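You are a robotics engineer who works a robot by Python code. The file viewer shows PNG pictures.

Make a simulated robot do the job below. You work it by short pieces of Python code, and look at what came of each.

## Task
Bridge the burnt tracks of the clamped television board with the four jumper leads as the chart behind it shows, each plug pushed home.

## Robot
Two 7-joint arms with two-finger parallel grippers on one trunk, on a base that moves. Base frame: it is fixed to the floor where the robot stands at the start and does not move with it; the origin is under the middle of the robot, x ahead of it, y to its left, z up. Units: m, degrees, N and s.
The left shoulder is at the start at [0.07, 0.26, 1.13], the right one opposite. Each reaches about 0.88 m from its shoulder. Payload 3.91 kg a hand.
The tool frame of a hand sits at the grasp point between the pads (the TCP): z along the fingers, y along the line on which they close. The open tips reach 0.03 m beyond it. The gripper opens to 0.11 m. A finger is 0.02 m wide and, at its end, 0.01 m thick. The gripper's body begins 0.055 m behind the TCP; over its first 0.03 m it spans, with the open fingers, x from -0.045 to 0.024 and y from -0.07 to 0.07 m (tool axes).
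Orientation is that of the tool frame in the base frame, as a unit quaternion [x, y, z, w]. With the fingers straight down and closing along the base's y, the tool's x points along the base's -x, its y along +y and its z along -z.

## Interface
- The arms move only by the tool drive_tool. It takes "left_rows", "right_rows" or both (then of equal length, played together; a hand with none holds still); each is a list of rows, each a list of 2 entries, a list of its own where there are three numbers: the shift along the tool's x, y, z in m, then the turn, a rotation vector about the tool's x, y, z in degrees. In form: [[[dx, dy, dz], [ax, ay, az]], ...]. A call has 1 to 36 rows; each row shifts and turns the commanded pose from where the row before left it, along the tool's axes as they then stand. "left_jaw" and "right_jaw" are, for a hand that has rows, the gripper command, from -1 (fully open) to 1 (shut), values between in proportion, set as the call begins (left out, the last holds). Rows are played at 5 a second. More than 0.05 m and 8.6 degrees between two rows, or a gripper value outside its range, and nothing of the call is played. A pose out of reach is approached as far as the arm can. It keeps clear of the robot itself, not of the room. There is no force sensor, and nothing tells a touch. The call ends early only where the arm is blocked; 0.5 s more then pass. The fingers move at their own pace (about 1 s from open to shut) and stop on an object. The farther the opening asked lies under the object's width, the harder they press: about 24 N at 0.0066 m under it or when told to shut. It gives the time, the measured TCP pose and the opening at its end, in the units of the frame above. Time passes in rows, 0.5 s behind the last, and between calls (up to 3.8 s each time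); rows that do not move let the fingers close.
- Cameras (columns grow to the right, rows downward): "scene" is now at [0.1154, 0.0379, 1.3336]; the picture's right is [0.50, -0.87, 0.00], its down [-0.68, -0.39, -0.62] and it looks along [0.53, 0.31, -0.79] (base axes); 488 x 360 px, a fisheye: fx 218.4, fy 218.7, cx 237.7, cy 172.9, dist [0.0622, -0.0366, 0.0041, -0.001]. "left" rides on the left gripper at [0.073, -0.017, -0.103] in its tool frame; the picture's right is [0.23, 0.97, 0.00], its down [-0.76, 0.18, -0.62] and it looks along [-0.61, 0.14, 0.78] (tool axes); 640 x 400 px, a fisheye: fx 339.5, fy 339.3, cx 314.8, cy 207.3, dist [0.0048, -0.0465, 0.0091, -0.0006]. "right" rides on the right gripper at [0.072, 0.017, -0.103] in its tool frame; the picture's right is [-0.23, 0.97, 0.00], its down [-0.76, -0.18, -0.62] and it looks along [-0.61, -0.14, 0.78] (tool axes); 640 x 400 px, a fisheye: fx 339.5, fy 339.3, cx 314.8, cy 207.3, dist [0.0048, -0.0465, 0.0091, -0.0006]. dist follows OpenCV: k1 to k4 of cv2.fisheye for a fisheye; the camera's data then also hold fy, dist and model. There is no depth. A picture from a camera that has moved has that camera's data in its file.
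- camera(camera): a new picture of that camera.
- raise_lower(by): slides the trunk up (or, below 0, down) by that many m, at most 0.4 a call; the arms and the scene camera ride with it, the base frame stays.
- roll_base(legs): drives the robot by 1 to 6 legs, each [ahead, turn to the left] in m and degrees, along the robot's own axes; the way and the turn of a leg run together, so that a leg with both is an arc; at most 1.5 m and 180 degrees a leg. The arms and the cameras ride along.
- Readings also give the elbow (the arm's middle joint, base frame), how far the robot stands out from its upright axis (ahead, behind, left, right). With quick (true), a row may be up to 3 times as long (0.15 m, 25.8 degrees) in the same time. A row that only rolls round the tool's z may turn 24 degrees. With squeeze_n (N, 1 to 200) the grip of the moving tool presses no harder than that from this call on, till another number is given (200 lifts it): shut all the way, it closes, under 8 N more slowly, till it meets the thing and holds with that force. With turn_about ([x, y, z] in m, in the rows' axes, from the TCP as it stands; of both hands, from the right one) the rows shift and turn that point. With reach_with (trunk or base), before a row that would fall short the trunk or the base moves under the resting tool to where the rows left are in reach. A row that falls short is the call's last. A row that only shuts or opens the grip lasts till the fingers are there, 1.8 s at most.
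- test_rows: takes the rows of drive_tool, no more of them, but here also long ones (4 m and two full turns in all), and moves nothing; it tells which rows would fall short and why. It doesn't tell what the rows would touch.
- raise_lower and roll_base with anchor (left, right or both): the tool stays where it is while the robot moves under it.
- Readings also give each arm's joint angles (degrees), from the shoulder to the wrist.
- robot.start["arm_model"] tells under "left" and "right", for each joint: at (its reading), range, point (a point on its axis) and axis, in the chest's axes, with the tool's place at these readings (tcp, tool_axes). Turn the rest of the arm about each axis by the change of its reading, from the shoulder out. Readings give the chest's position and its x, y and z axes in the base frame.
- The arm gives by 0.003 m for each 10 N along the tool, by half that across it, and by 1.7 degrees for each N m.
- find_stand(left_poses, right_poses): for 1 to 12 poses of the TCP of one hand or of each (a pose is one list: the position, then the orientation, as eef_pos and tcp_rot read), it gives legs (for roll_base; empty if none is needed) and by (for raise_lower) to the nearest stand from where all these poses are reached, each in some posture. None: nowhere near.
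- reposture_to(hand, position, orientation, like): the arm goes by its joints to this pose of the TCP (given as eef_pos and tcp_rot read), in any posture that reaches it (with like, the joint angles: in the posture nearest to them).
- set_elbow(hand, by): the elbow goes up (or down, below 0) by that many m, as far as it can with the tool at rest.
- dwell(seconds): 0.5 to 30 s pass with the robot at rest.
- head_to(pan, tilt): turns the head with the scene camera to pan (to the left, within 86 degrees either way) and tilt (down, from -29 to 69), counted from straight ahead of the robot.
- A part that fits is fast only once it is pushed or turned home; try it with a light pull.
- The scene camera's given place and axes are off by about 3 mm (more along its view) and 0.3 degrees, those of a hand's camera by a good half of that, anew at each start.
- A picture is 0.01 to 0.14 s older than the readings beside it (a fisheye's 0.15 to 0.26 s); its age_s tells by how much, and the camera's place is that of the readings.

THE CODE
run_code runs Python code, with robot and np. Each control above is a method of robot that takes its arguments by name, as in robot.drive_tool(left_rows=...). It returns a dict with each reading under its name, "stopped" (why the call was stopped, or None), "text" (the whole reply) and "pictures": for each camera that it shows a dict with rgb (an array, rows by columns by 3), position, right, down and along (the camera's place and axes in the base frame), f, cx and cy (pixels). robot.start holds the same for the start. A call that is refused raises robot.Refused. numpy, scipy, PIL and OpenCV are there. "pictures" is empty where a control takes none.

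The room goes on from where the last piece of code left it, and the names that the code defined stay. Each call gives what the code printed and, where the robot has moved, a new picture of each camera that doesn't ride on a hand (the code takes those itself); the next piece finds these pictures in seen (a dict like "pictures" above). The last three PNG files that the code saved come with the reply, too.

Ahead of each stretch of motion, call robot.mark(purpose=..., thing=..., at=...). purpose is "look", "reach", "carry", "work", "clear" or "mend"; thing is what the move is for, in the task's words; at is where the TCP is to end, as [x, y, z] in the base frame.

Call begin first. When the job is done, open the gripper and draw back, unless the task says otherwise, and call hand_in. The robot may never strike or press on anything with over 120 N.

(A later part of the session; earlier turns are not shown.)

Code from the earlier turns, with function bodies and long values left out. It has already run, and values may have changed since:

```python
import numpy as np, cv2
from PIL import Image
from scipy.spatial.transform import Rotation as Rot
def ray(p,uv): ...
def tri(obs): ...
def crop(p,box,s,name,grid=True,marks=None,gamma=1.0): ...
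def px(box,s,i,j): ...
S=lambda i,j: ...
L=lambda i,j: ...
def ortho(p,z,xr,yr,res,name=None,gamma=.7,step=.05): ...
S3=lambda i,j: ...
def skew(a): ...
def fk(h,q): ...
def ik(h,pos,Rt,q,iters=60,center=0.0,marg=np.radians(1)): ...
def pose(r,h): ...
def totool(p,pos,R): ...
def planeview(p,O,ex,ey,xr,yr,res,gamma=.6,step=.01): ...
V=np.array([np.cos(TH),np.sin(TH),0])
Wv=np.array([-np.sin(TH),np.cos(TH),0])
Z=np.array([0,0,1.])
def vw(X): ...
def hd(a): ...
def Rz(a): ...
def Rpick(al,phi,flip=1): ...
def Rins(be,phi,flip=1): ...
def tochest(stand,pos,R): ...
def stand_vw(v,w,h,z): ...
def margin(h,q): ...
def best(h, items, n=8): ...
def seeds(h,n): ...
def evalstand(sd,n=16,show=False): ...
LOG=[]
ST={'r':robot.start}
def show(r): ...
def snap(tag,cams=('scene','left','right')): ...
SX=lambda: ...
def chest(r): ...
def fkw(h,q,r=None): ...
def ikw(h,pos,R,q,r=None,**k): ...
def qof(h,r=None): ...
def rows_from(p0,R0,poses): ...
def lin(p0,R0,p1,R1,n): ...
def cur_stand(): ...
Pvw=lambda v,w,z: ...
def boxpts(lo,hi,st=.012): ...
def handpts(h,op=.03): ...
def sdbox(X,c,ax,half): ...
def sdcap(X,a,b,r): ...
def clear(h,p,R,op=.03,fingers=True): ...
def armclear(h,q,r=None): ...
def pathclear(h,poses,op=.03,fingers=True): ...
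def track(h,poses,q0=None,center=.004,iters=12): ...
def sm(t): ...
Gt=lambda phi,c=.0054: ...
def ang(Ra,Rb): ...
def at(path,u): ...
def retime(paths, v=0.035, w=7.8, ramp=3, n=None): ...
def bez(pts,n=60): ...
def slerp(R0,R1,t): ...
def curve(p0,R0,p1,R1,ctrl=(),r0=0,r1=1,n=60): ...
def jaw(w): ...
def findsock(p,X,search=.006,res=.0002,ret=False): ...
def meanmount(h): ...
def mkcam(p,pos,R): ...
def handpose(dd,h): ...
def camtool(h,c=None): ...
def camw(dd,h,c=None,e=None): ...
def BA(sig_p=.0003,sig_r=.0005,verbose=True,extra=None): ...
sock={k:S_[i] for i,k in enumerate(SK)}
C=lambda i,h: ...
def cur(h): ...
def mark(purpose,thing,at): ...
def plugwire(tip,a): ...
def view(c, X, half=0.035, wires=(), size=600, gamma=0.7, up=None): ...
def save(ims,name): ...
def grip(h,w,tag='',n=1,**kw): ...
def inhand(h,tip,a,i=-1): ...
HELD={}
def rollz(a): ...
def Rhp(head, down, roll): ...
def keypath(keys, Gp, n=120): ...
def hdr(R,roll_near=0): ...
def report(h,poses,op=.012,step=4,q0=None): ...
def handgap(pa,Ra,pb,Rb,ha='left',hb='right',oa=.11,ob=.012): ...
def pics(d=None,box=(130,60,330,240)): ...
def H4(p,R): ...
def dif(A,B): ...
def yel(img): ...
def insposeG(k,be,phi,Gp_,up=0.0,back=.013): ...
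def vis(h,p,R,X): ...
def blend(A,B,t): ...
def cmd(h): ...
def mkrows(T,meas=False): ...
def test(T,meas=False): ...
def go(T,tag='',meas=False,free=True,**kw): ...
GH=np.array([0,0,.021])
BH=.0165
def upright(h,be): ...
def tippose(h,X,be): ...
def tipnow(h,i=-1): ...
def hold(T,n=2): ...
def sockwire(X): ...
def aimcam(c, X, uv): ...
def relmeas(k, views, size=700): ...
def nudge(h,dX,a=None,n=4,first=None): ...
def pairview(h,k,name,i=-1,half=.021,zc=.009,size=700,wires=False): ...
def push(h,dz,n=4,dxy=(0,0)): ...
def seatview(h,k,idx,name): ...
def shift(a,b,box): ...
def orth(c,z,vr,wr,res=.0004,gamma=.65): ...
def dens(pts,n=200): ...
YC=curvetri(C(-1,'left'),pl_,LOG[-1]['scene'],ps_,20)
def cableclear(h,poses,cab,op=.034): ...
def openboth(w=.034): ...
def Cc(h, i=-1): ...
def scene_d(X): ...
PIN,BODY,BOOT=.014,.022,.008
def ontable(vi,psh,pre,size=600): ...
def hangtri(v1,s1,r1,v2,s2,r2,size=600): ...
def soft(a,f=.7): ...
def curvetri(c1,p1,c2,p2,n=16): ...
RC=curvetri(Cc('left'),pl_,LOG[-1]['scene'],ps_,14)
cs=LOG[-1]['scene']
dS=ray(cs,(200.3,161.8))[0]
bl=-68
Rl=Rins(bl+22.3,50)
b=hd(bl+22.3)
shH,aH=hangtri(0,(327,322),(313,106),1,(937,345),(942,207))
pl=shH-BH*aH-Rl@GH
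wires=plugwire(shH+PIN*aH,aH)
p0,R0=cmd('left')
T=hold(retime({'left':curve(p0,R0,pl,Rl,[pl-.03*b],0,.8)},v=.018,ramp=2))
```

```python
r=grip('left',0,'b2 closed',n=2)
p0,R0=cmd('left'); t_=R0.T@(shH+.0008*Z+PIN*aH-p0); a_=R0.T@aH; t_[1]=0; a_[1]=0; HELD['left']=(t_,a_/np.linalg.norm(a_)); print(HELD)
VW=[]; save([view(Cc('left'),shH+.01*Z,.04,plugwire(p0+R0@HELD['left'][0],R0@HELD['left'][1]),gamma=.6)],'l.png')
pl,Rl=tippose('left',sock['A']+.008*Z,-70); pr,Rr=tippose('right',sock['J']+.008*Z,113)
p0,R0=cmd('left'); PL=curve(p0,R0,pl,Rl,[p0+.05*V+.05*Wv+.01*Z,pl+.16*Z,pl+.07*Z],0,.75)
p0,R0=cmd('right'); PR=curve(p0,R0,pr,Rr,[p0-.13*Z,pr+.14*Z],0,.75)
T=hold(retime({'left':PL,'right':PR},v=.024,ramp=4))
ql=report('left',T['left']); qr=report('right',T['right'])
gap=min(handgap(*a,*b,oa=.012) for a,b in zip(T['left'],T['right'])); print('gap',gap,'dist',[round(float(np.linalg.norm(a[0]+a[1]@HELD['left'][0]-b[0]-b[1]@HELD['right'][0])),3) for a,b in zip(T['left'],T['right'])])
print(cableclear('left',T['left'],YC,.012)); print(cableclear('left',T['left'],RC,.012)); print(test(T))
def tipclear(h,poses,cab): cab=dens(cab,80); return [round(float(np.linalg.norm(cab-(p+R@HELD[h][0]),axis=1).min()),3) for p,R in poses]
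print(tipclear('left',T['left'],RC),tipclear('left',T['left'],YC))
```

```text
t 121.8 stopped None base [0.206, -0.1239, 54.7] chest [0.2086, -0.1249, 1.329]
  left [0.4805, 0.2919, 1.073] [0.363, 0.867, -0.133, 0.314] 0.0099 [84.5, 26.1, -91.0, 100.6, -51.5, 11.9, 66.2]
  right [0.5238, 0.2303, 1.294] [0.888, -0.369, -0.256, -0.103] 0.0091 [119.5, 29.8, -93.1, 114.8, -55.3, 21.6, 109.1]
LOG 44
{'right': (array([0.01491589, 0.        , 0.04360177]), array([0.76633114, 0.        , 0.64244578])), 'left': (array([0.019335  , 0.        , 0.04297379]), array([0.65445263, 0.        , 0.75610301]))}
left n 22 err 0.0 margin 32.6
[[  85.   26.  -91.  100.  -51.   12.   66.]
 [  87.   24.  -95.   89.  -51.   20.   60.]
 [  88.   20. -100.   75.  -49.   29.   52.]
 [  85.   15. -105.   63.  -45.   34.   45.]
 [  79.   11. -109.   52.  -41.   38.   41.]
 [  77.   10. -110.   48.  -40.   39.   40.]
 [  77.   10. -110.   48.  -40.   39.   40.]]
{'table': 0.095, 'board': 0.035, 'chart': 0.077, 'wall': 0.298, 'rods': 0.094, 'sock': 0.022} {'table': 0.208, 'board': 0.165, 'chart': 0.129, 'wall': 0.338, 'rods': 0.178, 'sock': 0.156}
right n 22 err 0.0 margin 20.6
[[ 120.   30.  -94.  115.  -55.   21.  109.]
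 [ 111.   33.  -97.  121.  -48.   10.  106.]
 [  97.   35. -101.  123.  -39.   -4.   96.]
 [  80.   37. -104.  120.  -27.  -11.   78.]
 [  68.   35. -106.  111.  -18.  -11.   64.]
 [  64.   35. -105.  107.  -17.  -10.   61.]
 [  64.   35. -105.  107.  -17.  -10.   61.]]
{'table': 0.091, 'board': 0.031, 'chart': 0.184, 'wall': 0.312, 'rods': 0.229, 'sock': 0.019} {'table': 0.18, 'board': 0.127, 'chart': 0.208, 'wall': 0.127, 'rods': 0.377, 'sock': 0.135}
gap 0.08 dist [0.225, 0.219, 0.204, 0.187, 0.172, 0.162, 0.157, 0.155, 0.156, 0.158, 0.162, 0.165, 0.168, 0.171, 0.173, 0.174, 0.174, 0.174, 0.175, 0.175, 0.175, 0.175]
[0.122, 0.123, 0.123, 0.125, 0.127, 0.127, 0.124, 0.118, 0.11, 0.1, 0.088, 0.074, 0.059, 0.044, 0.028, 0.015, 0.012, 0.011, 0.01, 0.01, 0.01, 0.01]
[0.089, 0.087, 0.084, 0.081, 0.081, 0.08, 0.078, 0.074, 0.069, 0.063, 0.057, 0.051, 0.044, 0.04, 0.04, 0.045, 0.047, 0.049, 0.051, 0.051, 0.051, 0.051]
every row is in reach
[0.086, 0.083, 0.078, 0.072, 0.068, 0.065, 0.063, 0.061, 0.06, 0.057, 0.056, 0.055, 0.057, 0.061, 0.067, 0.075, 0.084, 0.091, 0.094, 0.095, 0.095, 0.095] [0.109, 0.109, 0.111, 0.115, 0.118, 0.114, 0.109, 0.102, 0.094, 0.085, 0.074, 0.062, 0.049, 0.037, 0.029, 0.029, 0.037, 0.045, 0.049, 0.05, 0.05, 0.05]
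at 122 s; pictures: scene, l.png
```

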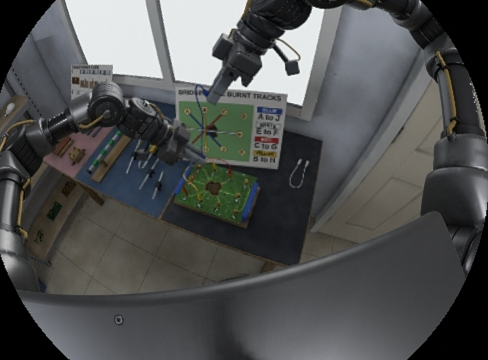

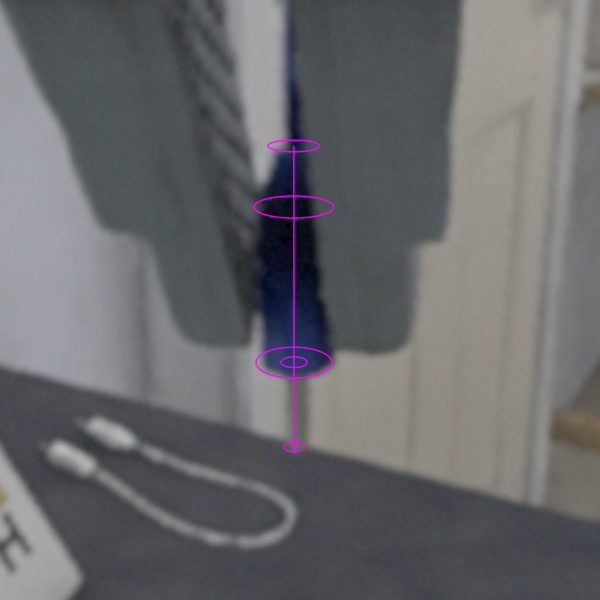

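```python
mark('carry','blue jumper lead',pl)
r=go(hold(T,1),'b hover')
VW=[]; pairview('left','A','l.png',half=.028,zc=.015); pairview('right','J','r.png',half=.028,zc=.015)
crop(LOG[-1]['scene'],(150,130,270,225),10,'s.png',gamma=.7)
```

```text
t 126.5 stopped None base [0.206, -0.1239, 54.7] chest [0.2077, -0.125, 1.3267]
  left [0.5313, 0.4072, 0.9233] [0.38, 0.858, -0.139, 0.318] 0.0098 [75.9, 9.2, -105.4, 46.6, -45.8, 36.9, 34.7]
  right [0.4972, 0.216, 0.9188] [0.838, -0.345, -0.391, -0.159] 0.0091 [65.3, 34.8, -106.1, 107.5, -16.5, -10.0, 61.6]
LOG 45
   left to aim [ 1.41 -0.88 -0.24] [ 0.23  0.11 -0.03] to cmd [ 1.41 -0.88 -0.24] [ 0.23  0.11 -0.03]
   right to aim [1.8  1.38 0.08] [-0.05 -0.03 -0.12] to cmd [1.8  1.38 0.08] [-0.05 -0.03 -0.12]
at 127 s; pictures: scene, l.png, r.png, s.png
```

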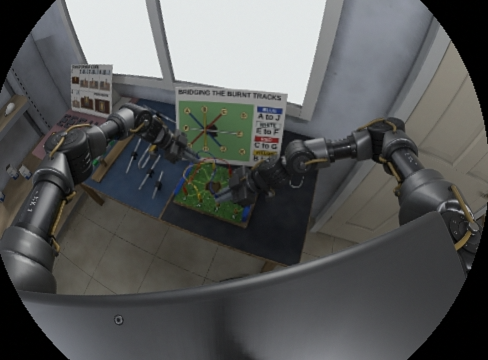

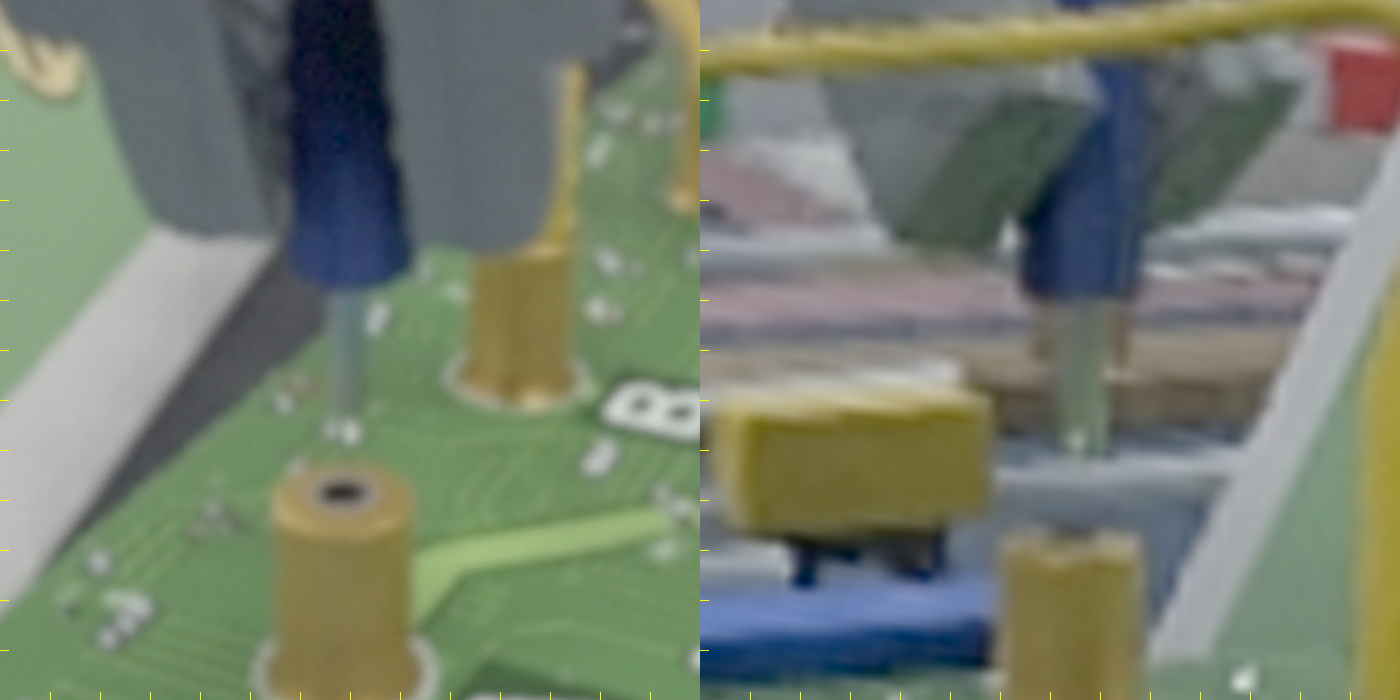

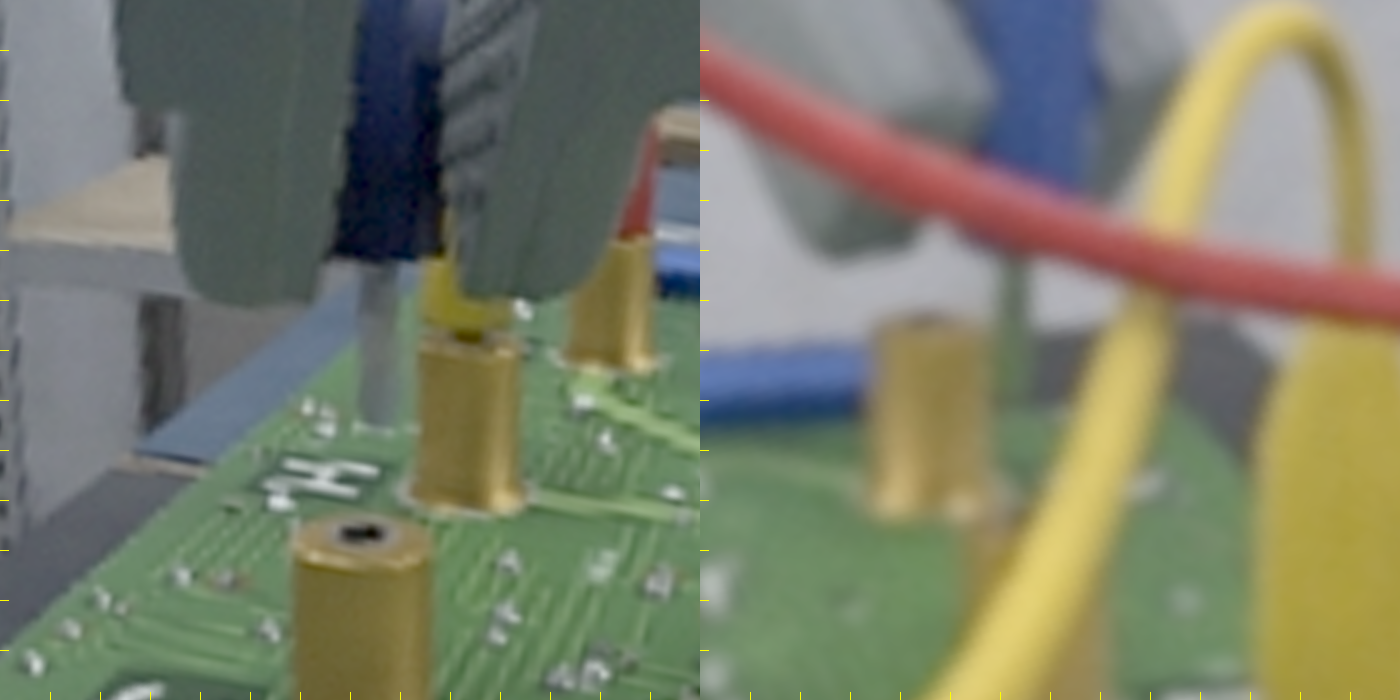

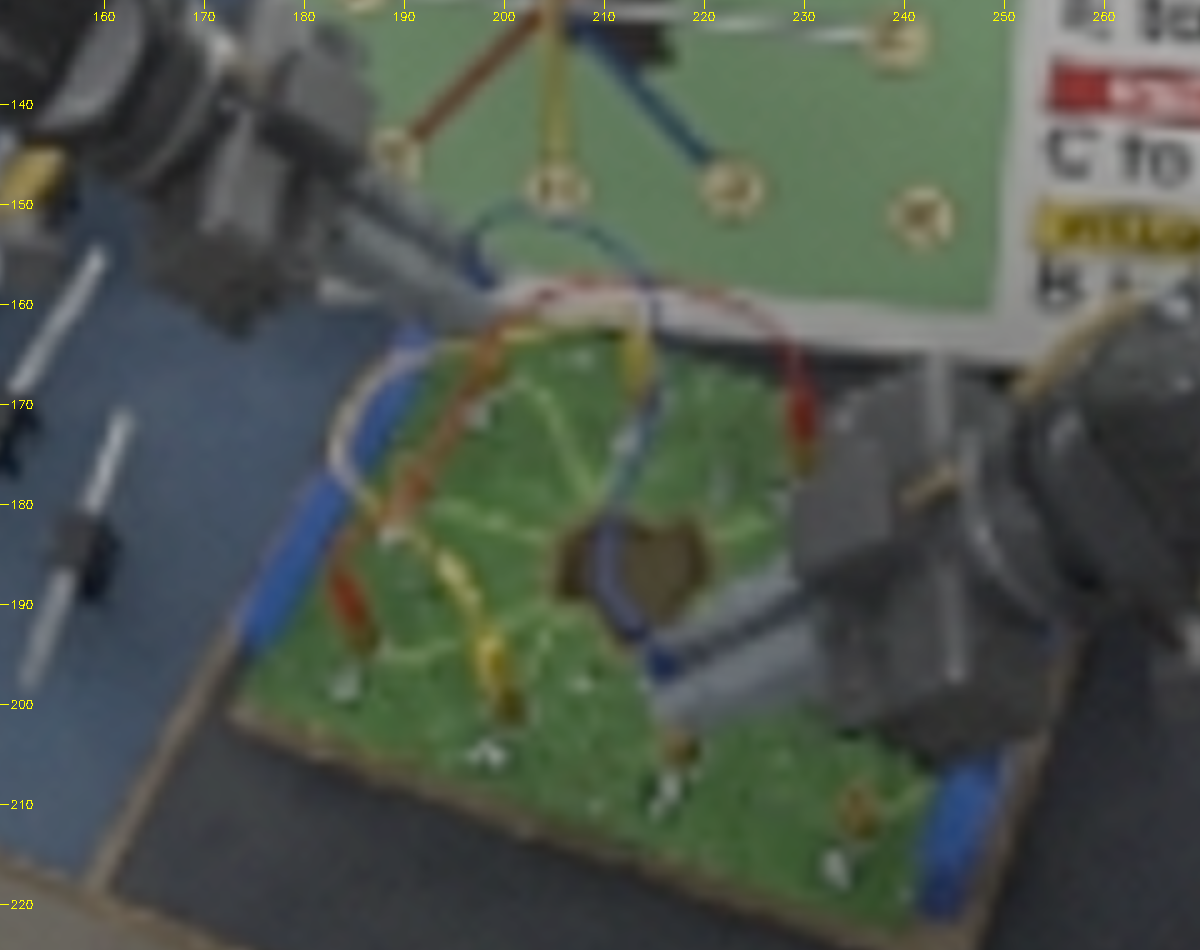

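```python
def seat(i,cam,k,half=.016,size=330,zc=.002):
    im=view(C(i,cam),sock[k]+zc*Z,half,size=size,gamma=.55); cv2.putText(im,'%s %d %s'%(k,i,cam[0]),(4,14),0,.5,(255,255,255),1); return im
VW0=list(VW)
Image.fromarray(np.vstack([np.hstack([seat(i,c,'H') for i,c in [(18,'right'),(19,'right'),(21,'right'),(27,'right')]]),np.hstack([seat(i,c,'H') for i,c in [(28,'right'),(28,'left'),(33,'right'),(45,'right')]]),np.hstack([seat(i,c,'H') for i,c in [(33,'left'),(45,'left'),(19,'left'),(21,'left')]])])).save('l.png')
Image.fromarray(np.vstack([np.hstack([seat(i,c,'B') for i,c in [(19,'right'),(28,'left'),(45,'left'),(45,'right')]]),np.hstack([seat(i,c,k) for i,c,k in [(45,'right','G'),(45,'left','G'),(45,'left','C'),(45,'right','C')]])])).save('r.png')
VW=VW0
```

```text
at 127 s; pictures: l.png, r.png
```

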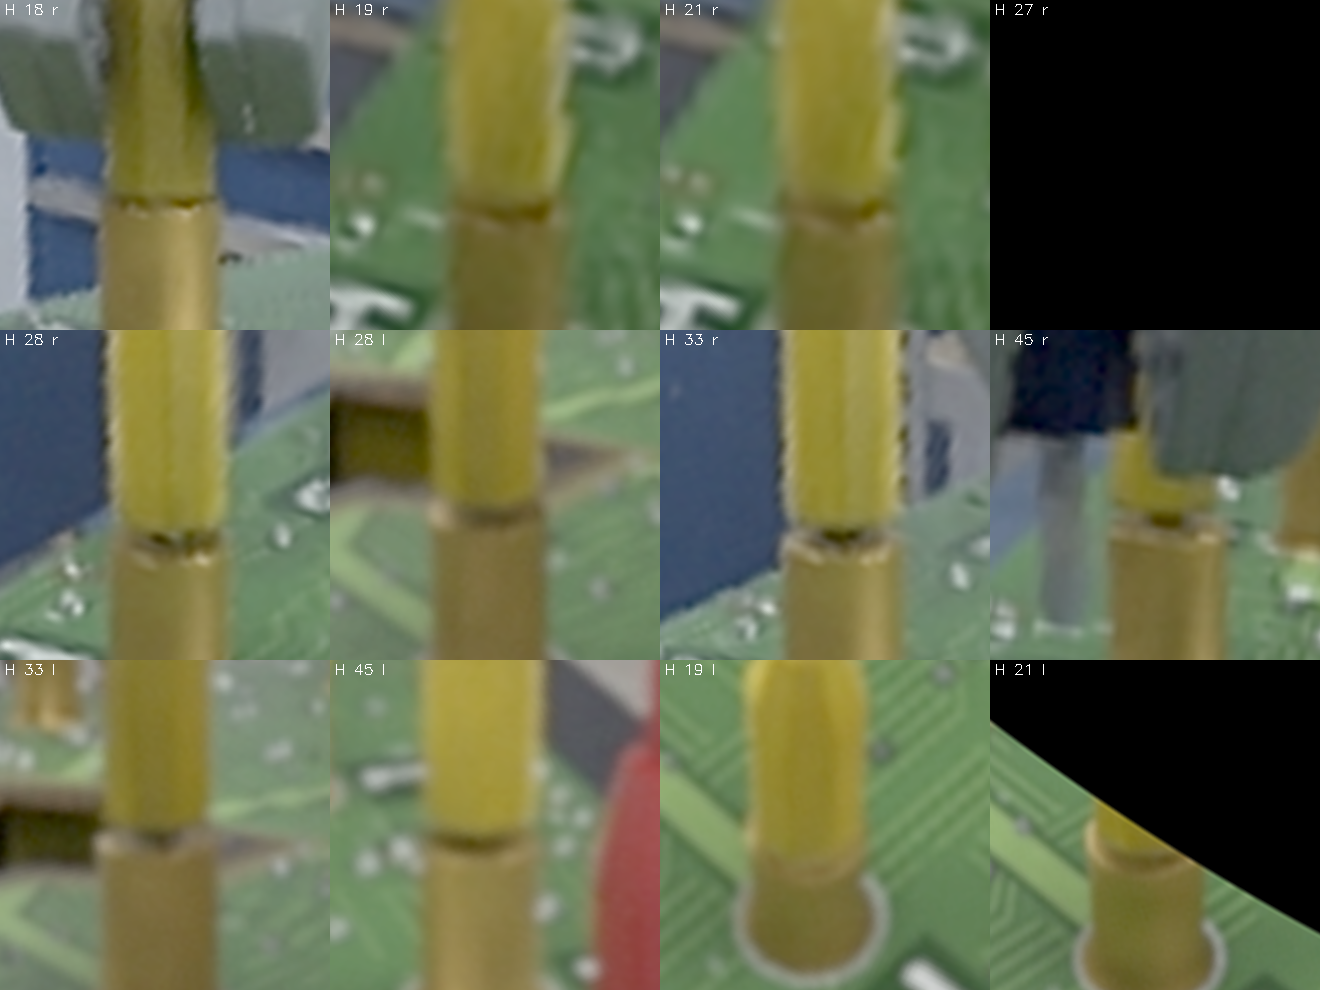

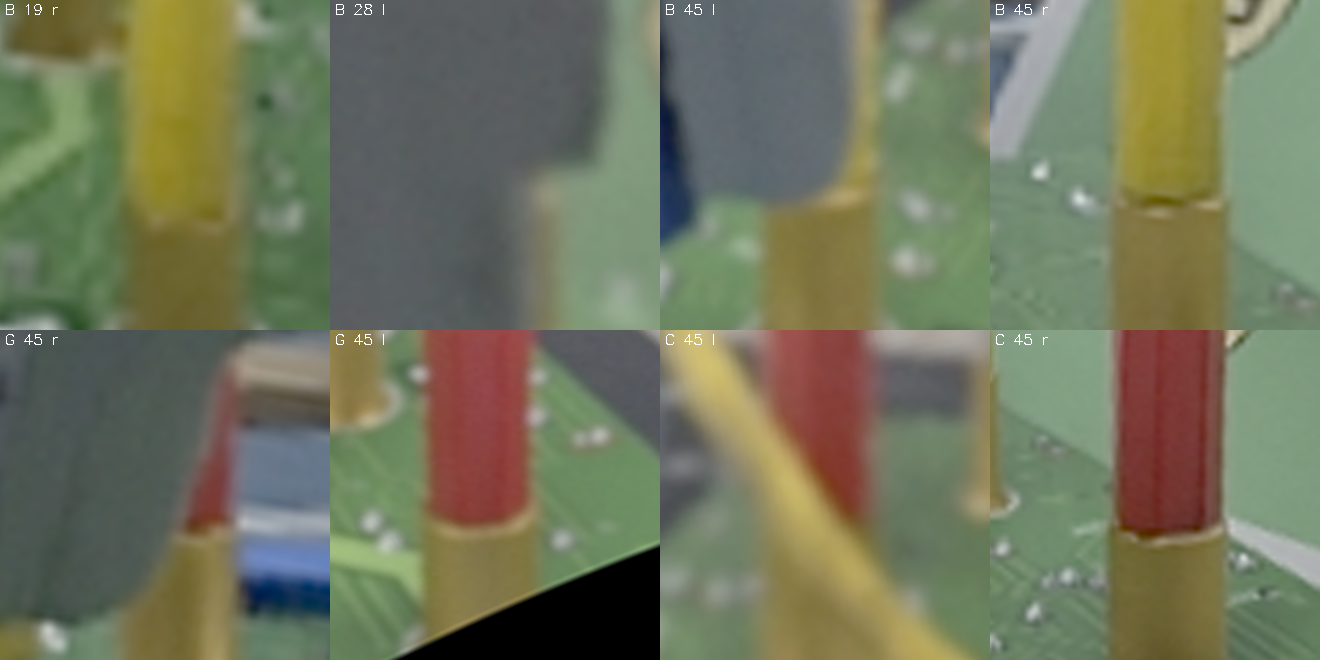

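```python
def pitch(R): return np.degrees(np.arcsin(-R[2,2]))
def est(i,h):
    a=handpose(LOG[i],h); b_=pose(LOG[i]['r'],h); p,R,_=fkw(h,qof(h,LOG[i]['r']),LOG[i]['r'])
    return [round(pitch(x),2) for x in (a[1],b_[1],R[0])],[round(x[2]*1000,1) for x in (a[0],b_[0],p[0])]
for i in list(range(12,19))+list(range(28,34)):
    print(i,LOG[i]['tag'].ljust(9),'L',*est(i,'left'),'R',*est(i,'right'))
def relz(h,q,pos,quat,ch):
    r=dict(LOG[18]['r']); r['chest position']=ch; p,R,_=fkw(h,np.radians(q),r); return round(pitch(Rot.from_quat(quat).as_matrix()),2),round(pitch(R[0]),2),pos,round(p[0,2]*1000,1)
print('y released',relz('left',[68.5, 31.1, -102.9, 101.8, -31.2, -9.8, 65.2],905.3,[0.225, 0.915, -0.077, 0.325],[0.2069, -0.1238, 1.3256]),relz('right',[69.9, 25.2, -106.3, 78.9, -19.5, 6.4, 64.8],896.6,[0.834, -0.386, -0.357, -0.168],[0.2069, -0.1238, 1.3256]))
print('r released',relz('left',[53.5, 40.3, -92.4, 108.5, -16.9, -31.9, 70.5],897.9,[-0.032, 0.921, 0.019, 0.389],[0.2092, -0.1239, 1.3279]),relz('right',[72.1, 31.2, -108.7, 95.7, -22.5, -15.8, 80.7],903.5,[0.793, -0.509, -0.281, -0.182],[0.2092, -0.1239, 1.3279]))
VW0=list(VW)
save([view(C(45,'right'),sock[k]+.006*Z,.03,size=900,gamma=.55)[:,290:610] for k in 'BCH']+[view(C(45,'left'),sock[k]+.006*Z,.03,size=900,gamma=.55)[:,290:610] for k in 'G'],'r.png')
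VW=VW0
```

```text
12 y hover2  L [np.float64(49.98), np.float64(50.01), np.float64(49.93)] [np.float64(929.3), np.float64(929.5), np.float64(930.6)] R [np.float64(45.2), np.float64(45.18), np.float64(45.16)] [np.float64(921.5), np.float64(923.3), np.float64(923.5)]
13 y low     L [np.float64(50.9), np.float64(50.83), np.float64(50.92)] [np.float64(922.4), np.float64(922.0), np.float64(922.2)] R [np.float64(43.34), np.float64(43.41), np.float64(43.35)] [np.float64(912.4), np.float64(912.9), np.float64(913.5)]
14 y low2    L [np.float64(50.77), np.float64(50.83), np.float64(50.97)] [np.float64(919.0), np.float64(918.7), np.float64(917.3)] R [np.float64(43.39), np.float64(43.43), np.float64(43.39)] [np.float64(911.0), np.float64(911.7), np.float64(910.4)]
15 y in1     L [np.float64(50.89), np.float64(50.9), np.float64(50.94)] [np.float64(914.6), np.float64(914.1), np.float64(913.5)] R [np.float64(43.34), np.float64(43.27), np.float64(43.31)] [np.float64(905.0), np.float64(906.5), np.float64(904.8)]
16 y in2     L [np.float64(50.63), np.float64(50.64), np.float64(50.59)] [np.float64(905.0), np.float64(903.3), np.float64(904.3)] R [np.float64(42.73), np.float64(42.8), np.float64(42.69)] [np.float64(897.0), np.float64(896.5), np.float64(897.9)]
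17 y in3     L [np.float64(50.57), np.float64(50.66), np.float64(50.6)] [np.float64(904.8), np.float64(903.1), np.float64(903.4)] R [np.float64(42.71), np.float64(42.8), np.float64(42.7)] [np.float64(895.4), np.float64(895.3), np.float64(895.8)]
18 y pull    L [np.float64(50.93), np.float64(51.07), np.float64(51.08)] [np.float64(907.2), np.float64(904.8), np.float64(906.2)] R [np.float64(43.49), np.float64(43.53), np.float64(43.57)] [np.float64(895.4), np.float64(895.7), np.float64(896.2)]
28 r hover   L [np.float64(44.99), np.float64(45.19), np.float64(44.98)] [np.float64(919.9), np.float64(920.4), np.float64(919.3)] R [np.float64(51.71), np.float64(51.67), np.float64(51.69)] [np.float64(924.9), np.float64(926.4), np.float64(925.3)]
29 r low     L [np.float64(44.44), np.float64(44.55), np.float64(44.43)] [np.float64(914.5), np.float64(914.8), np.float64(914.1)] R [np.float64(51.19), np.float64(51.28), np.float64(51.34)] [np.float64(916.6), np.float64(917.1), np.float64(915.8)]
30 r low2    L [np.float64(44.35), np.float64(44.4), np.float64(44.44)] [np.float64(908.8), np.float64(908.8), np.float64(907.5)] R [np.float64(51.27), np.float64(51.28), np.float64(51.23)] [np.float64(916.4), np.float64(915.4), np.float64(915.7)]
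31 r in1     L [np.float64(44.13), np.float64(44.03), np.float64(44.03)] [np.float64(905.1), np.float64(903.3), np.float64(905.7)] R [np.float64(51.19), np.float64(51.23), np.float64(51.17)] [np.float64(912.6), np.float64(910.6), np.float64(912.0)]
32 r in2     L [np.float64(43.72), np.float64(43.78), np.float64(43.68)] [np.float64(898.7), np.float64(897.1), np.float64(897.0)] R [np.float64(50.81), np.float64(50.82), np.float64(50.85)] [np.float64(903.2), np.float64(900.6), np.float64(901.7)]
33 r pull    L [np.float64(44.55), np.float64(44.66), np.float64(44.55)] [np.float64(898.6), np.float64(897.5), np.float64(896.9)] R [np.float64(51.55), np.float64(51.44), np.float64(51.62)] [np.float64(900.8), np.float64(900.7), np.float64(900.2)]
y released (np.float64(50.96), np.float64(51.0), 905.3, np.float64(904.7)) (np.float64(43.53), np.float64(43.43), 896.6, np.float64(895.8))
r released (np.float64(44.18), np.float64(44.22), 897.9, np.float64(898.2)) (np.float64(50.88), np.float64(50.98), 903.5, np.float64(901.7))
at 127 s; pictures: r.png
```

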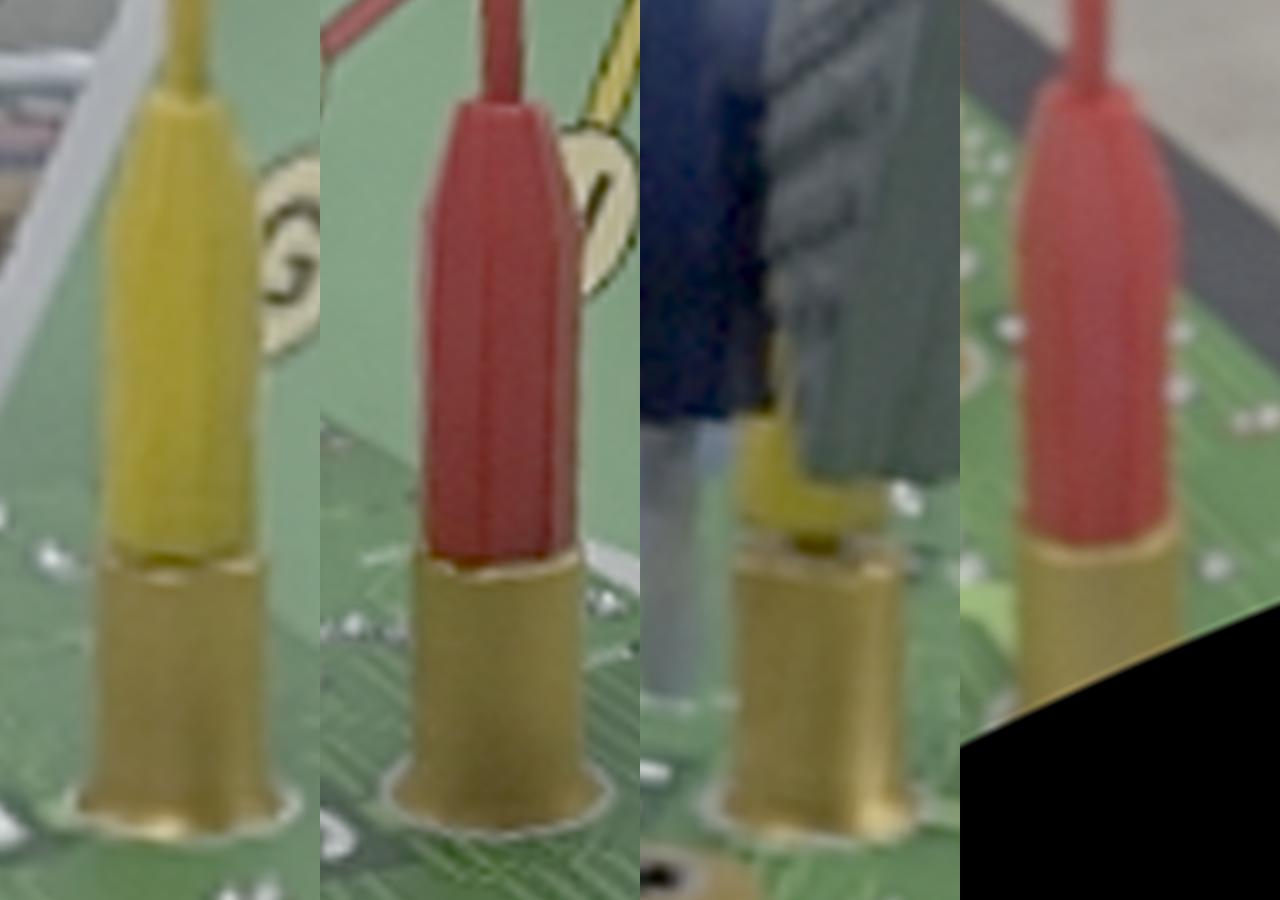

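```python
def settle(tag='',s=.5):
    ST['r']=robot.dwell(seconds=s); snap(tag); print('LOG',len(LOG)-1,ST['r']['clock'])
settle('b hover2')
VW=[]; pairview('left','A','l.png',half=.035,zc=.022); pairview('right','J','r.png',half=.035,zc=.022)
```

```text
LOG 46 127.0
at 127 s; pictures: scene, l.png, r.png
```

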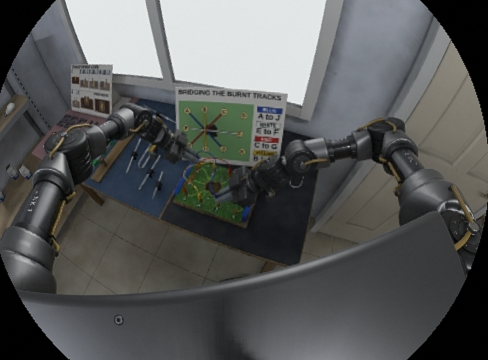

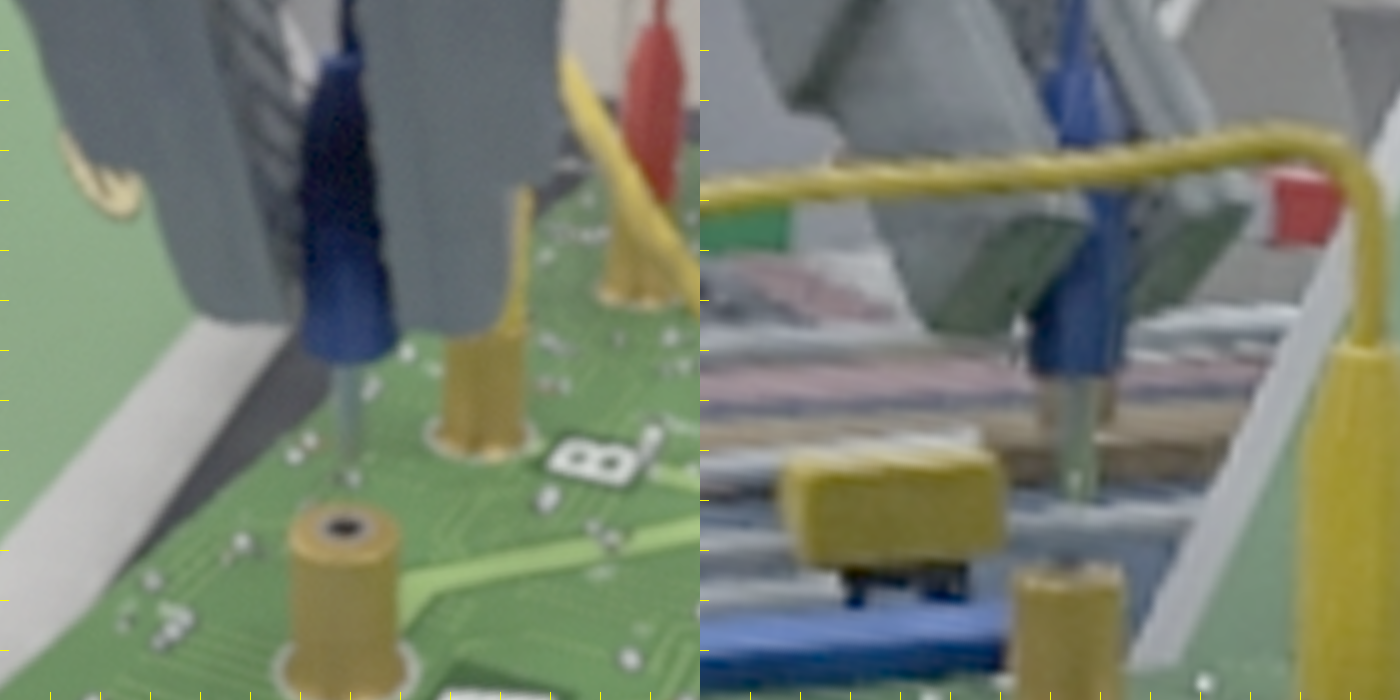

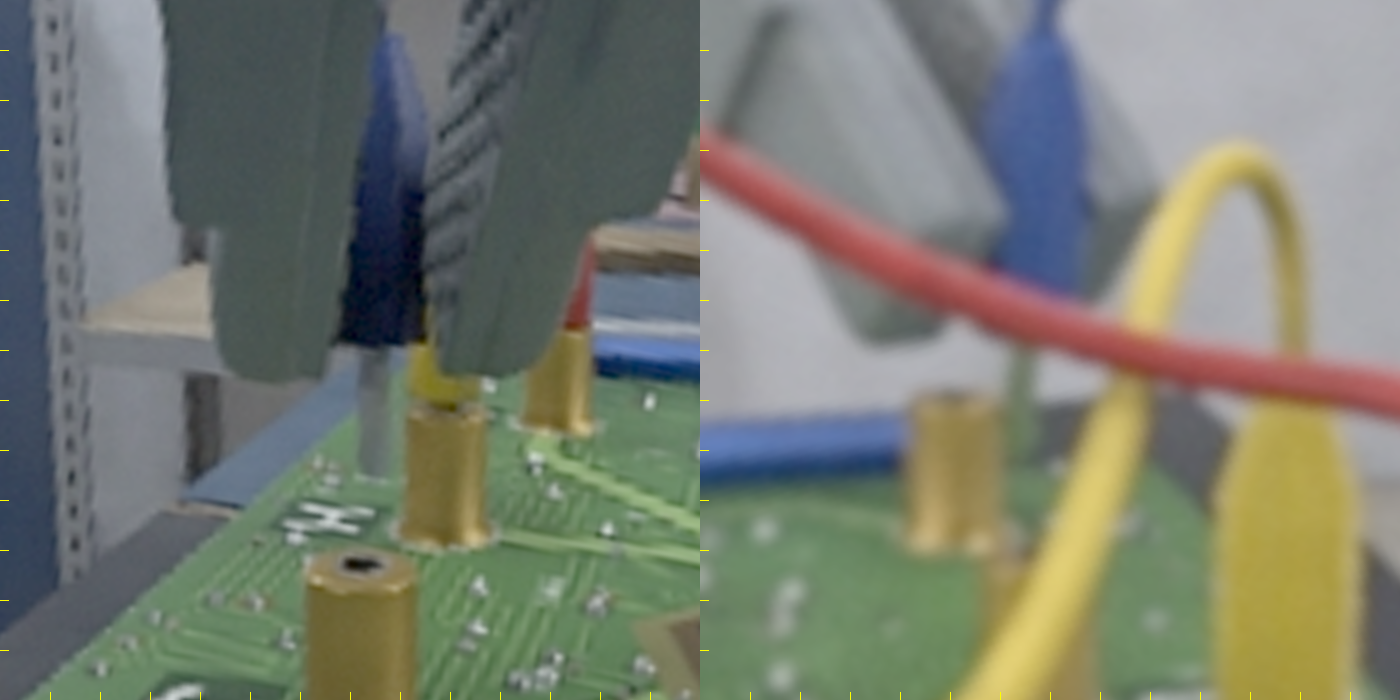

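```python
XL,aL=relmeas('A',[(0,(344,527),(346,468),(345,100)),(1,(1067,571),(1077,507),(1075,70))])
XR,aR=relmeas('J',[(2,(362,565),(374,478),(374,120)),(3,(1039,556),(1019,462),(1042,35))])
print(np.degrees(np.arccos(-aL[2])),np.degrees(np.arccos(-aR[2])))
N_=nudge('right',sock['J']-.016*Z-XR,soft(aR,.85)); print(hdr(N_[-1][1],180),clear('right',*N_[-1],.034))
t=camtool('right'); cpos=N_[-1][0]+N_[-1][1]@t['position']; print('camera',vw(cpos),cpos[2])
b_,f_=handpts('right',.034); X=np.vstack([b_,f_]); dd=scene_d(X@N_[-1][1].T+N_[-1][0]); print(X[dd['board'].argmin()],X[dd['sock'].argmin()])
```

```text
A tip-socket mm [ 1.13 -1.21  6.55] res [-0.2 -0.7 -0.2  0.6] axis [ 0.006 -0.009 -1.   ]
J tip-socket mm [ 2.15 -0.65  9.83] res [ 0.2  0.4  0.2 -0.4] axis [ 0.067 -0.081 -0.994]
0.6203608806469308 6.0208325017759385
(np.float64(134.81169255690912), np.float64(34.93781188762402), np.float64(179.40139848201048)) {'table': 0.057, 'board': 0.005, 'chart': 0.17, 'wall': 0.308, 'rods': 0.218, 'sock': 0.009}
camera [ 0.576 -0.115] 0.888917429549251
[0.01  0.017 0.03 ] [0.00333333 0.017      0.03      ]
at 127 s; pictures: none, as the robot has not moved
```

```python
T=hold({'left':nudge('left',sock['A']+.0015*Z-XL,soft(aL),5),'right':nudge('right',sock['J']+.002*Z-XR,soft(aR,.85),5)},4)
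r=go(T,'b low',meas=True)
VW=[]; pairview('left','A','l.png',half=.028,zc=.015); pairview('right','J','r.png',half=.028,zc=.015)
```

```text
t 128.9 stopped None base [0.206, -0.1239, 54.7] chest [0.2077, -0.1248, 1.3267]
  left [0.5306, 0.4072, 0.9175] [0.38, 0.858, -0.139, 0.318] 0.0098 [75.5, 8.8, -105.9, 45.3, -45.4, 37.5, 34.2]
  right [0.4975, 0.2149, 0.9075] [0.82, -0.337, -0.427, -0.179] 0.0091 [61.0, 36.0, -105.5, 105.1, -10.5, -6.0, 56.0]
LOG 47
   left to aim [0.03 1.59 0.96] [-0.47 -0.27  0.04] to cmd [1.02 1.11 0.9 ] [-0.3  -0.2   0.02]
   right to aim [-1.01 -1.17 -0.78] [-0.04  0.18  0.09] to cmd [ 0.37 -0.1  -0.62] [-0.07  0.15  0.01]
at 129 s; pictures: scene, l.png, r.png
```

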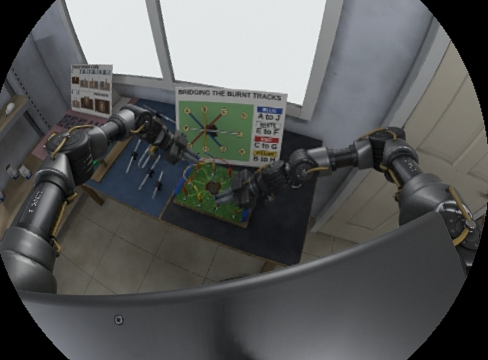

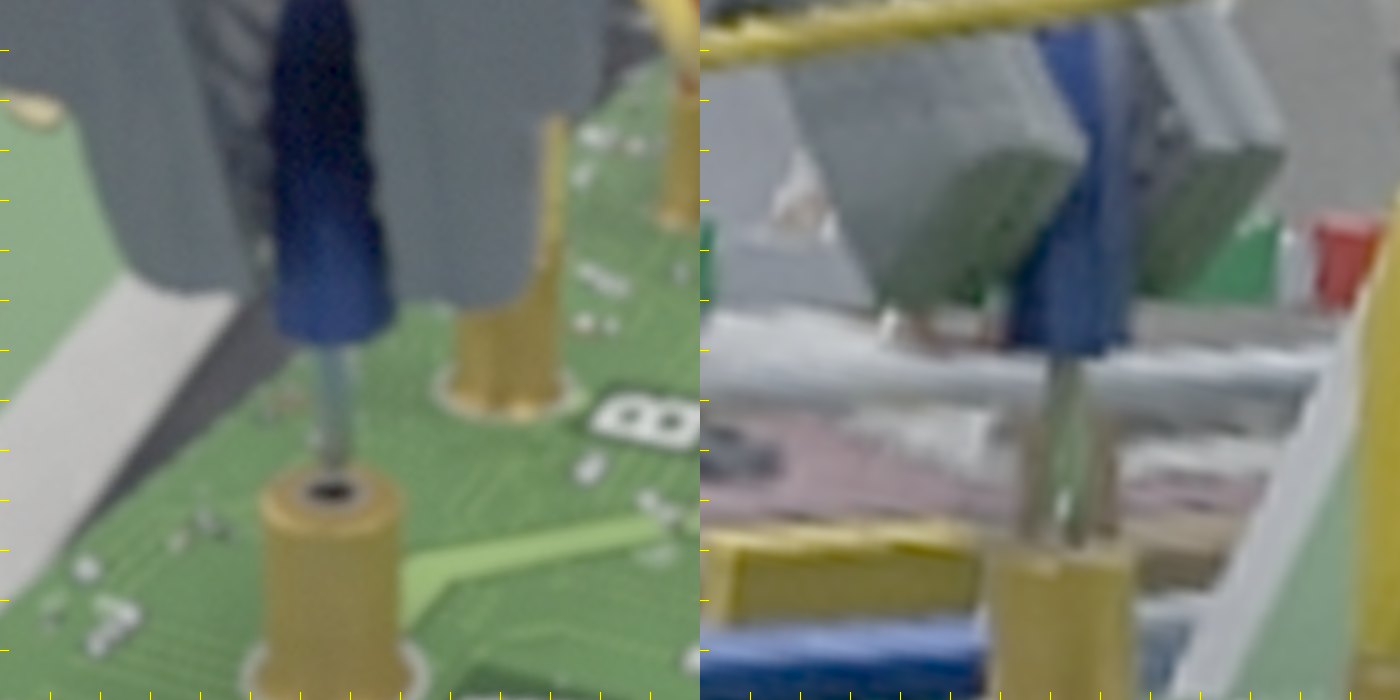

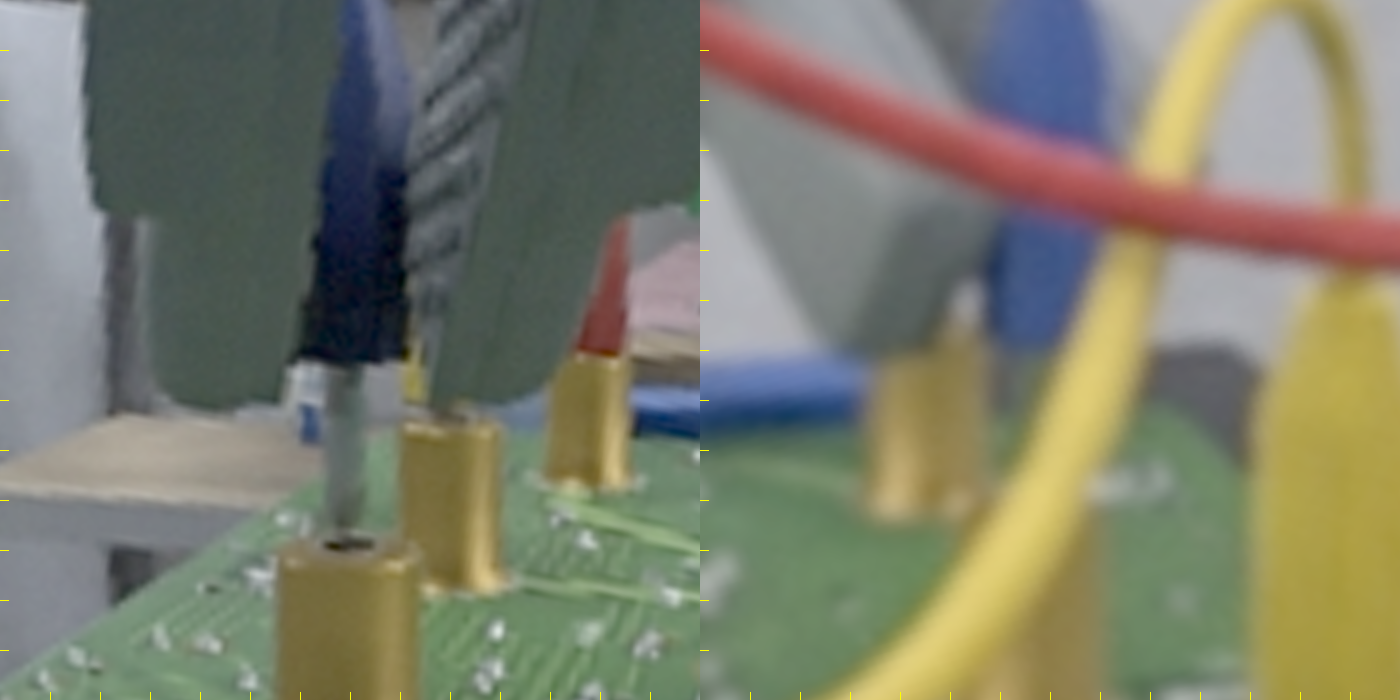

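```python
XL,_=relmeas('A',[(0,(332,492),(334,468),None),(1,(1061,552),(1069,528),None)])
XR,_=relmeas('J',[(2,(349,545),(344,532),None),(3,(1035,520),(1039,505),None)])
def start_in(h,X,k,depth=.0055,f=.8):
    p0,R0=cur(h); dxy=(sock[k]-X)*np.array([f,f,0]); dz=X[2]-sock[k][2]+depth
    return [(p0+dxy*a-dz*b_*Z,R0) for a,b_ in [(.7,0),(1,.12),(1,.42),(1,.78),(1,1)]]
T=hold({'left':start_in('left',XL,'A'),'right':start_in('right',XR,'J')},3)
mark('work','plugs of the blue jumper lead',T['left'][-1][0]-.009*Z)
r=go(T,'b in1',meas=True)
VW=[]; pairview('left','A','l.png'); pairview('right','J','r.png')
```

```text
A tip-socket mm [ 0.73 -0.83  1.88] res [-0.1 -0.5 -0.1  0.4] axis None
J tip-socket mm [-0.27 -0.32  1.14] res [-0.  -0.1 -0.   0.1] axis None
t 130.6 stopped None base [0.206, -0.1239, 54.7] chest [0.2077, -0.125, 1.3267]
  left [0.5294, 0.4065, 0.9128] [0.381, 0.857, -0.139, 0.319] 0.0098 [74.9, 8.4, -106.3, 44.2, -45.0, 38.0, 33.7]
  right [0.4971, 0.2149, 0.9018] [0.82, -0.336, -0.428, -0.181] 0.0091 [60.3, 36.0, -105.5, 104.4, -9.9, -5.7, 55.2]
LOG 48
   left to aim [-0.72  0.36 -0.28] [ 0.2  -0.13 -0.05] to cmd [0.33 1.43 0.61] [-0.1  -0.33 -0.03]
   right to aim [ 1.77 -0.22  0.75] [ 0.18 -0.08 -0.11] to cmd [ 2.13 -0.33  0.13] [ 0.11  0.07 -0.1 ]
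at 131 s; pictures: scene, l.png, r.png
```

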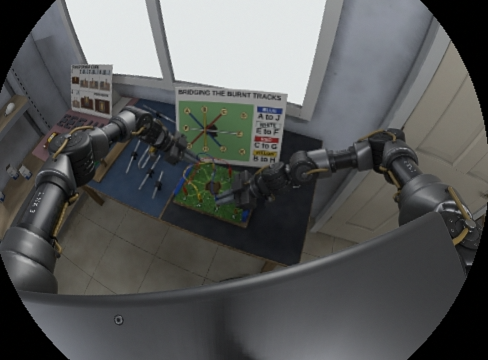

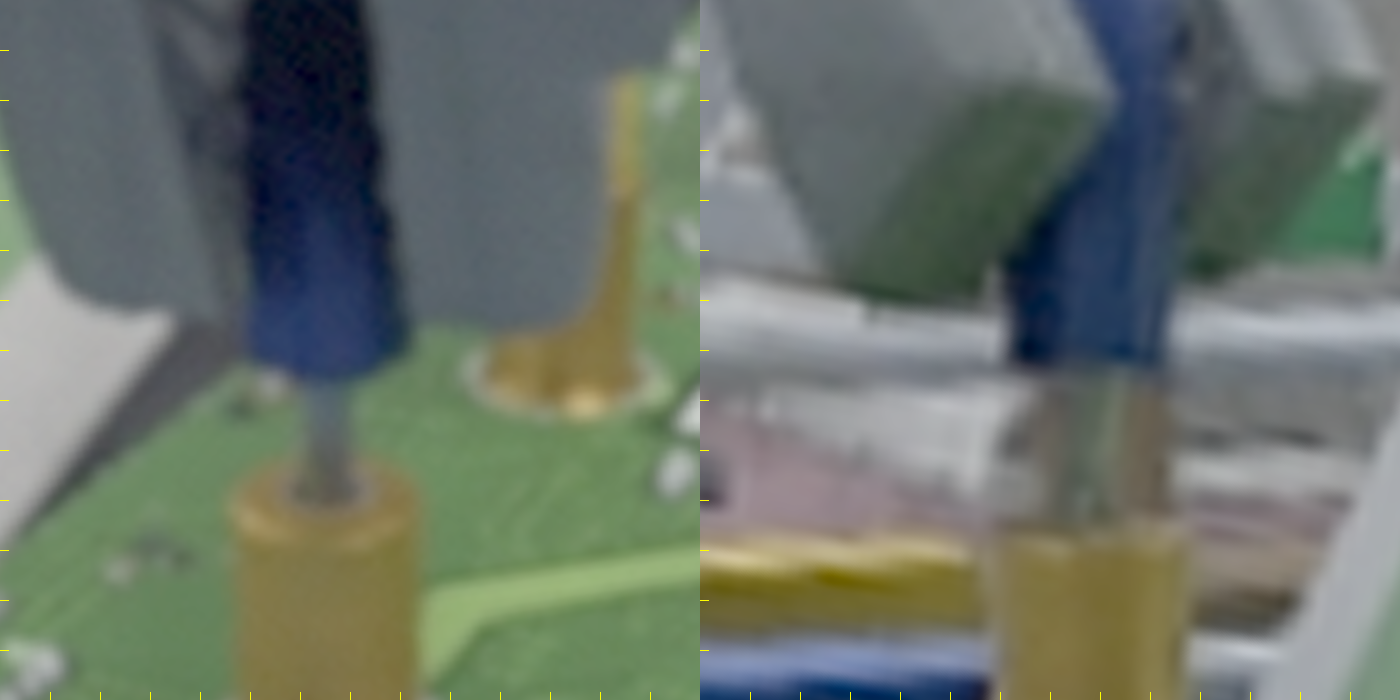

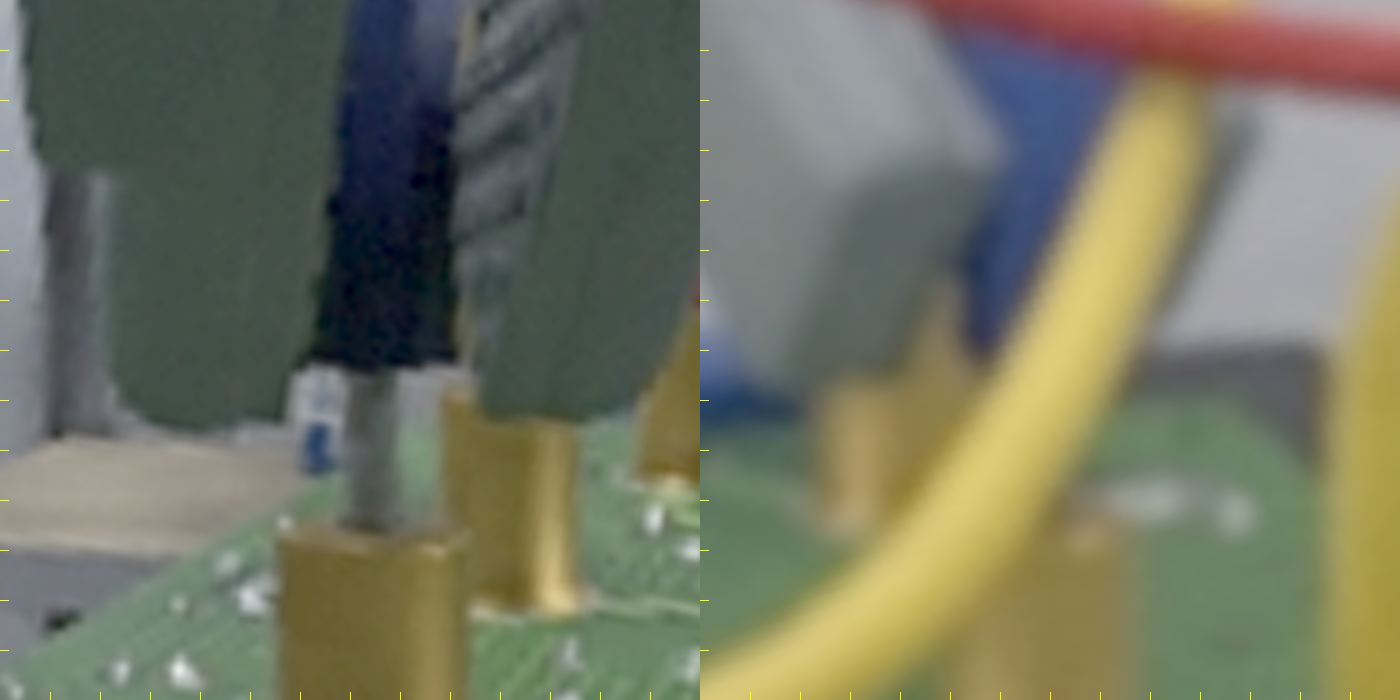

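```python
T=hold({'left':push('left',.016,6),'right':push('right',.016,6)},4)
r=go(T,'b in2',meas=True); print(est(-1,'left'),est(-1,'right'))
VW=[]; pairview('left','A','l.png',half=.03,zc=.006); pairview('right','J','r.png',half=.03,zc=.006)
```

```text
t 132.7 stopped None base [0.206, -0.1239, 54.7] chest [0.2073, -0.1276, 1.3279]
  left [0.5297, 0.4073, 0.9025] [0.381, 0.856, -0.138, 0.321] 0.0098 [73.7, 6.9, -107.9, 40.3, -43.7, 40.2, 32.8]
  right [0.4977, 0.2125, 0.8918] [0.817, -0.335, -0.431, -0.186] 0.0091 [59.1, 35.3, -106.3, 102.1, -7.8, -4.2, 53.8]
LOG 49
   left to aim [-0.06  0.5   7.1 ] [-0.17 -0.34  0.12] to cmd [0.36 1.9  7.71] [-0.27 -0.67  0.08]
   right to aim [-1.55 -0.74  7.05] [ 0.83  0.21 -0.14] to cmd [ 0.55 -1.03  7.17] [ 0.95  0.28 -0.24]
([np.float64(48.97), np.float64(49.1), np.float64(49.13)], [np.float64(903.1), np.float64(902.5), np.float64(902.1)]) ([np.float64(34.03), np.float64(34.01), np.float64(33.95)], [np.float64(892.6), np.float64(891.8), np.float64(892.4)])
at 133 s; pictures: scene, l.png, r.png
```

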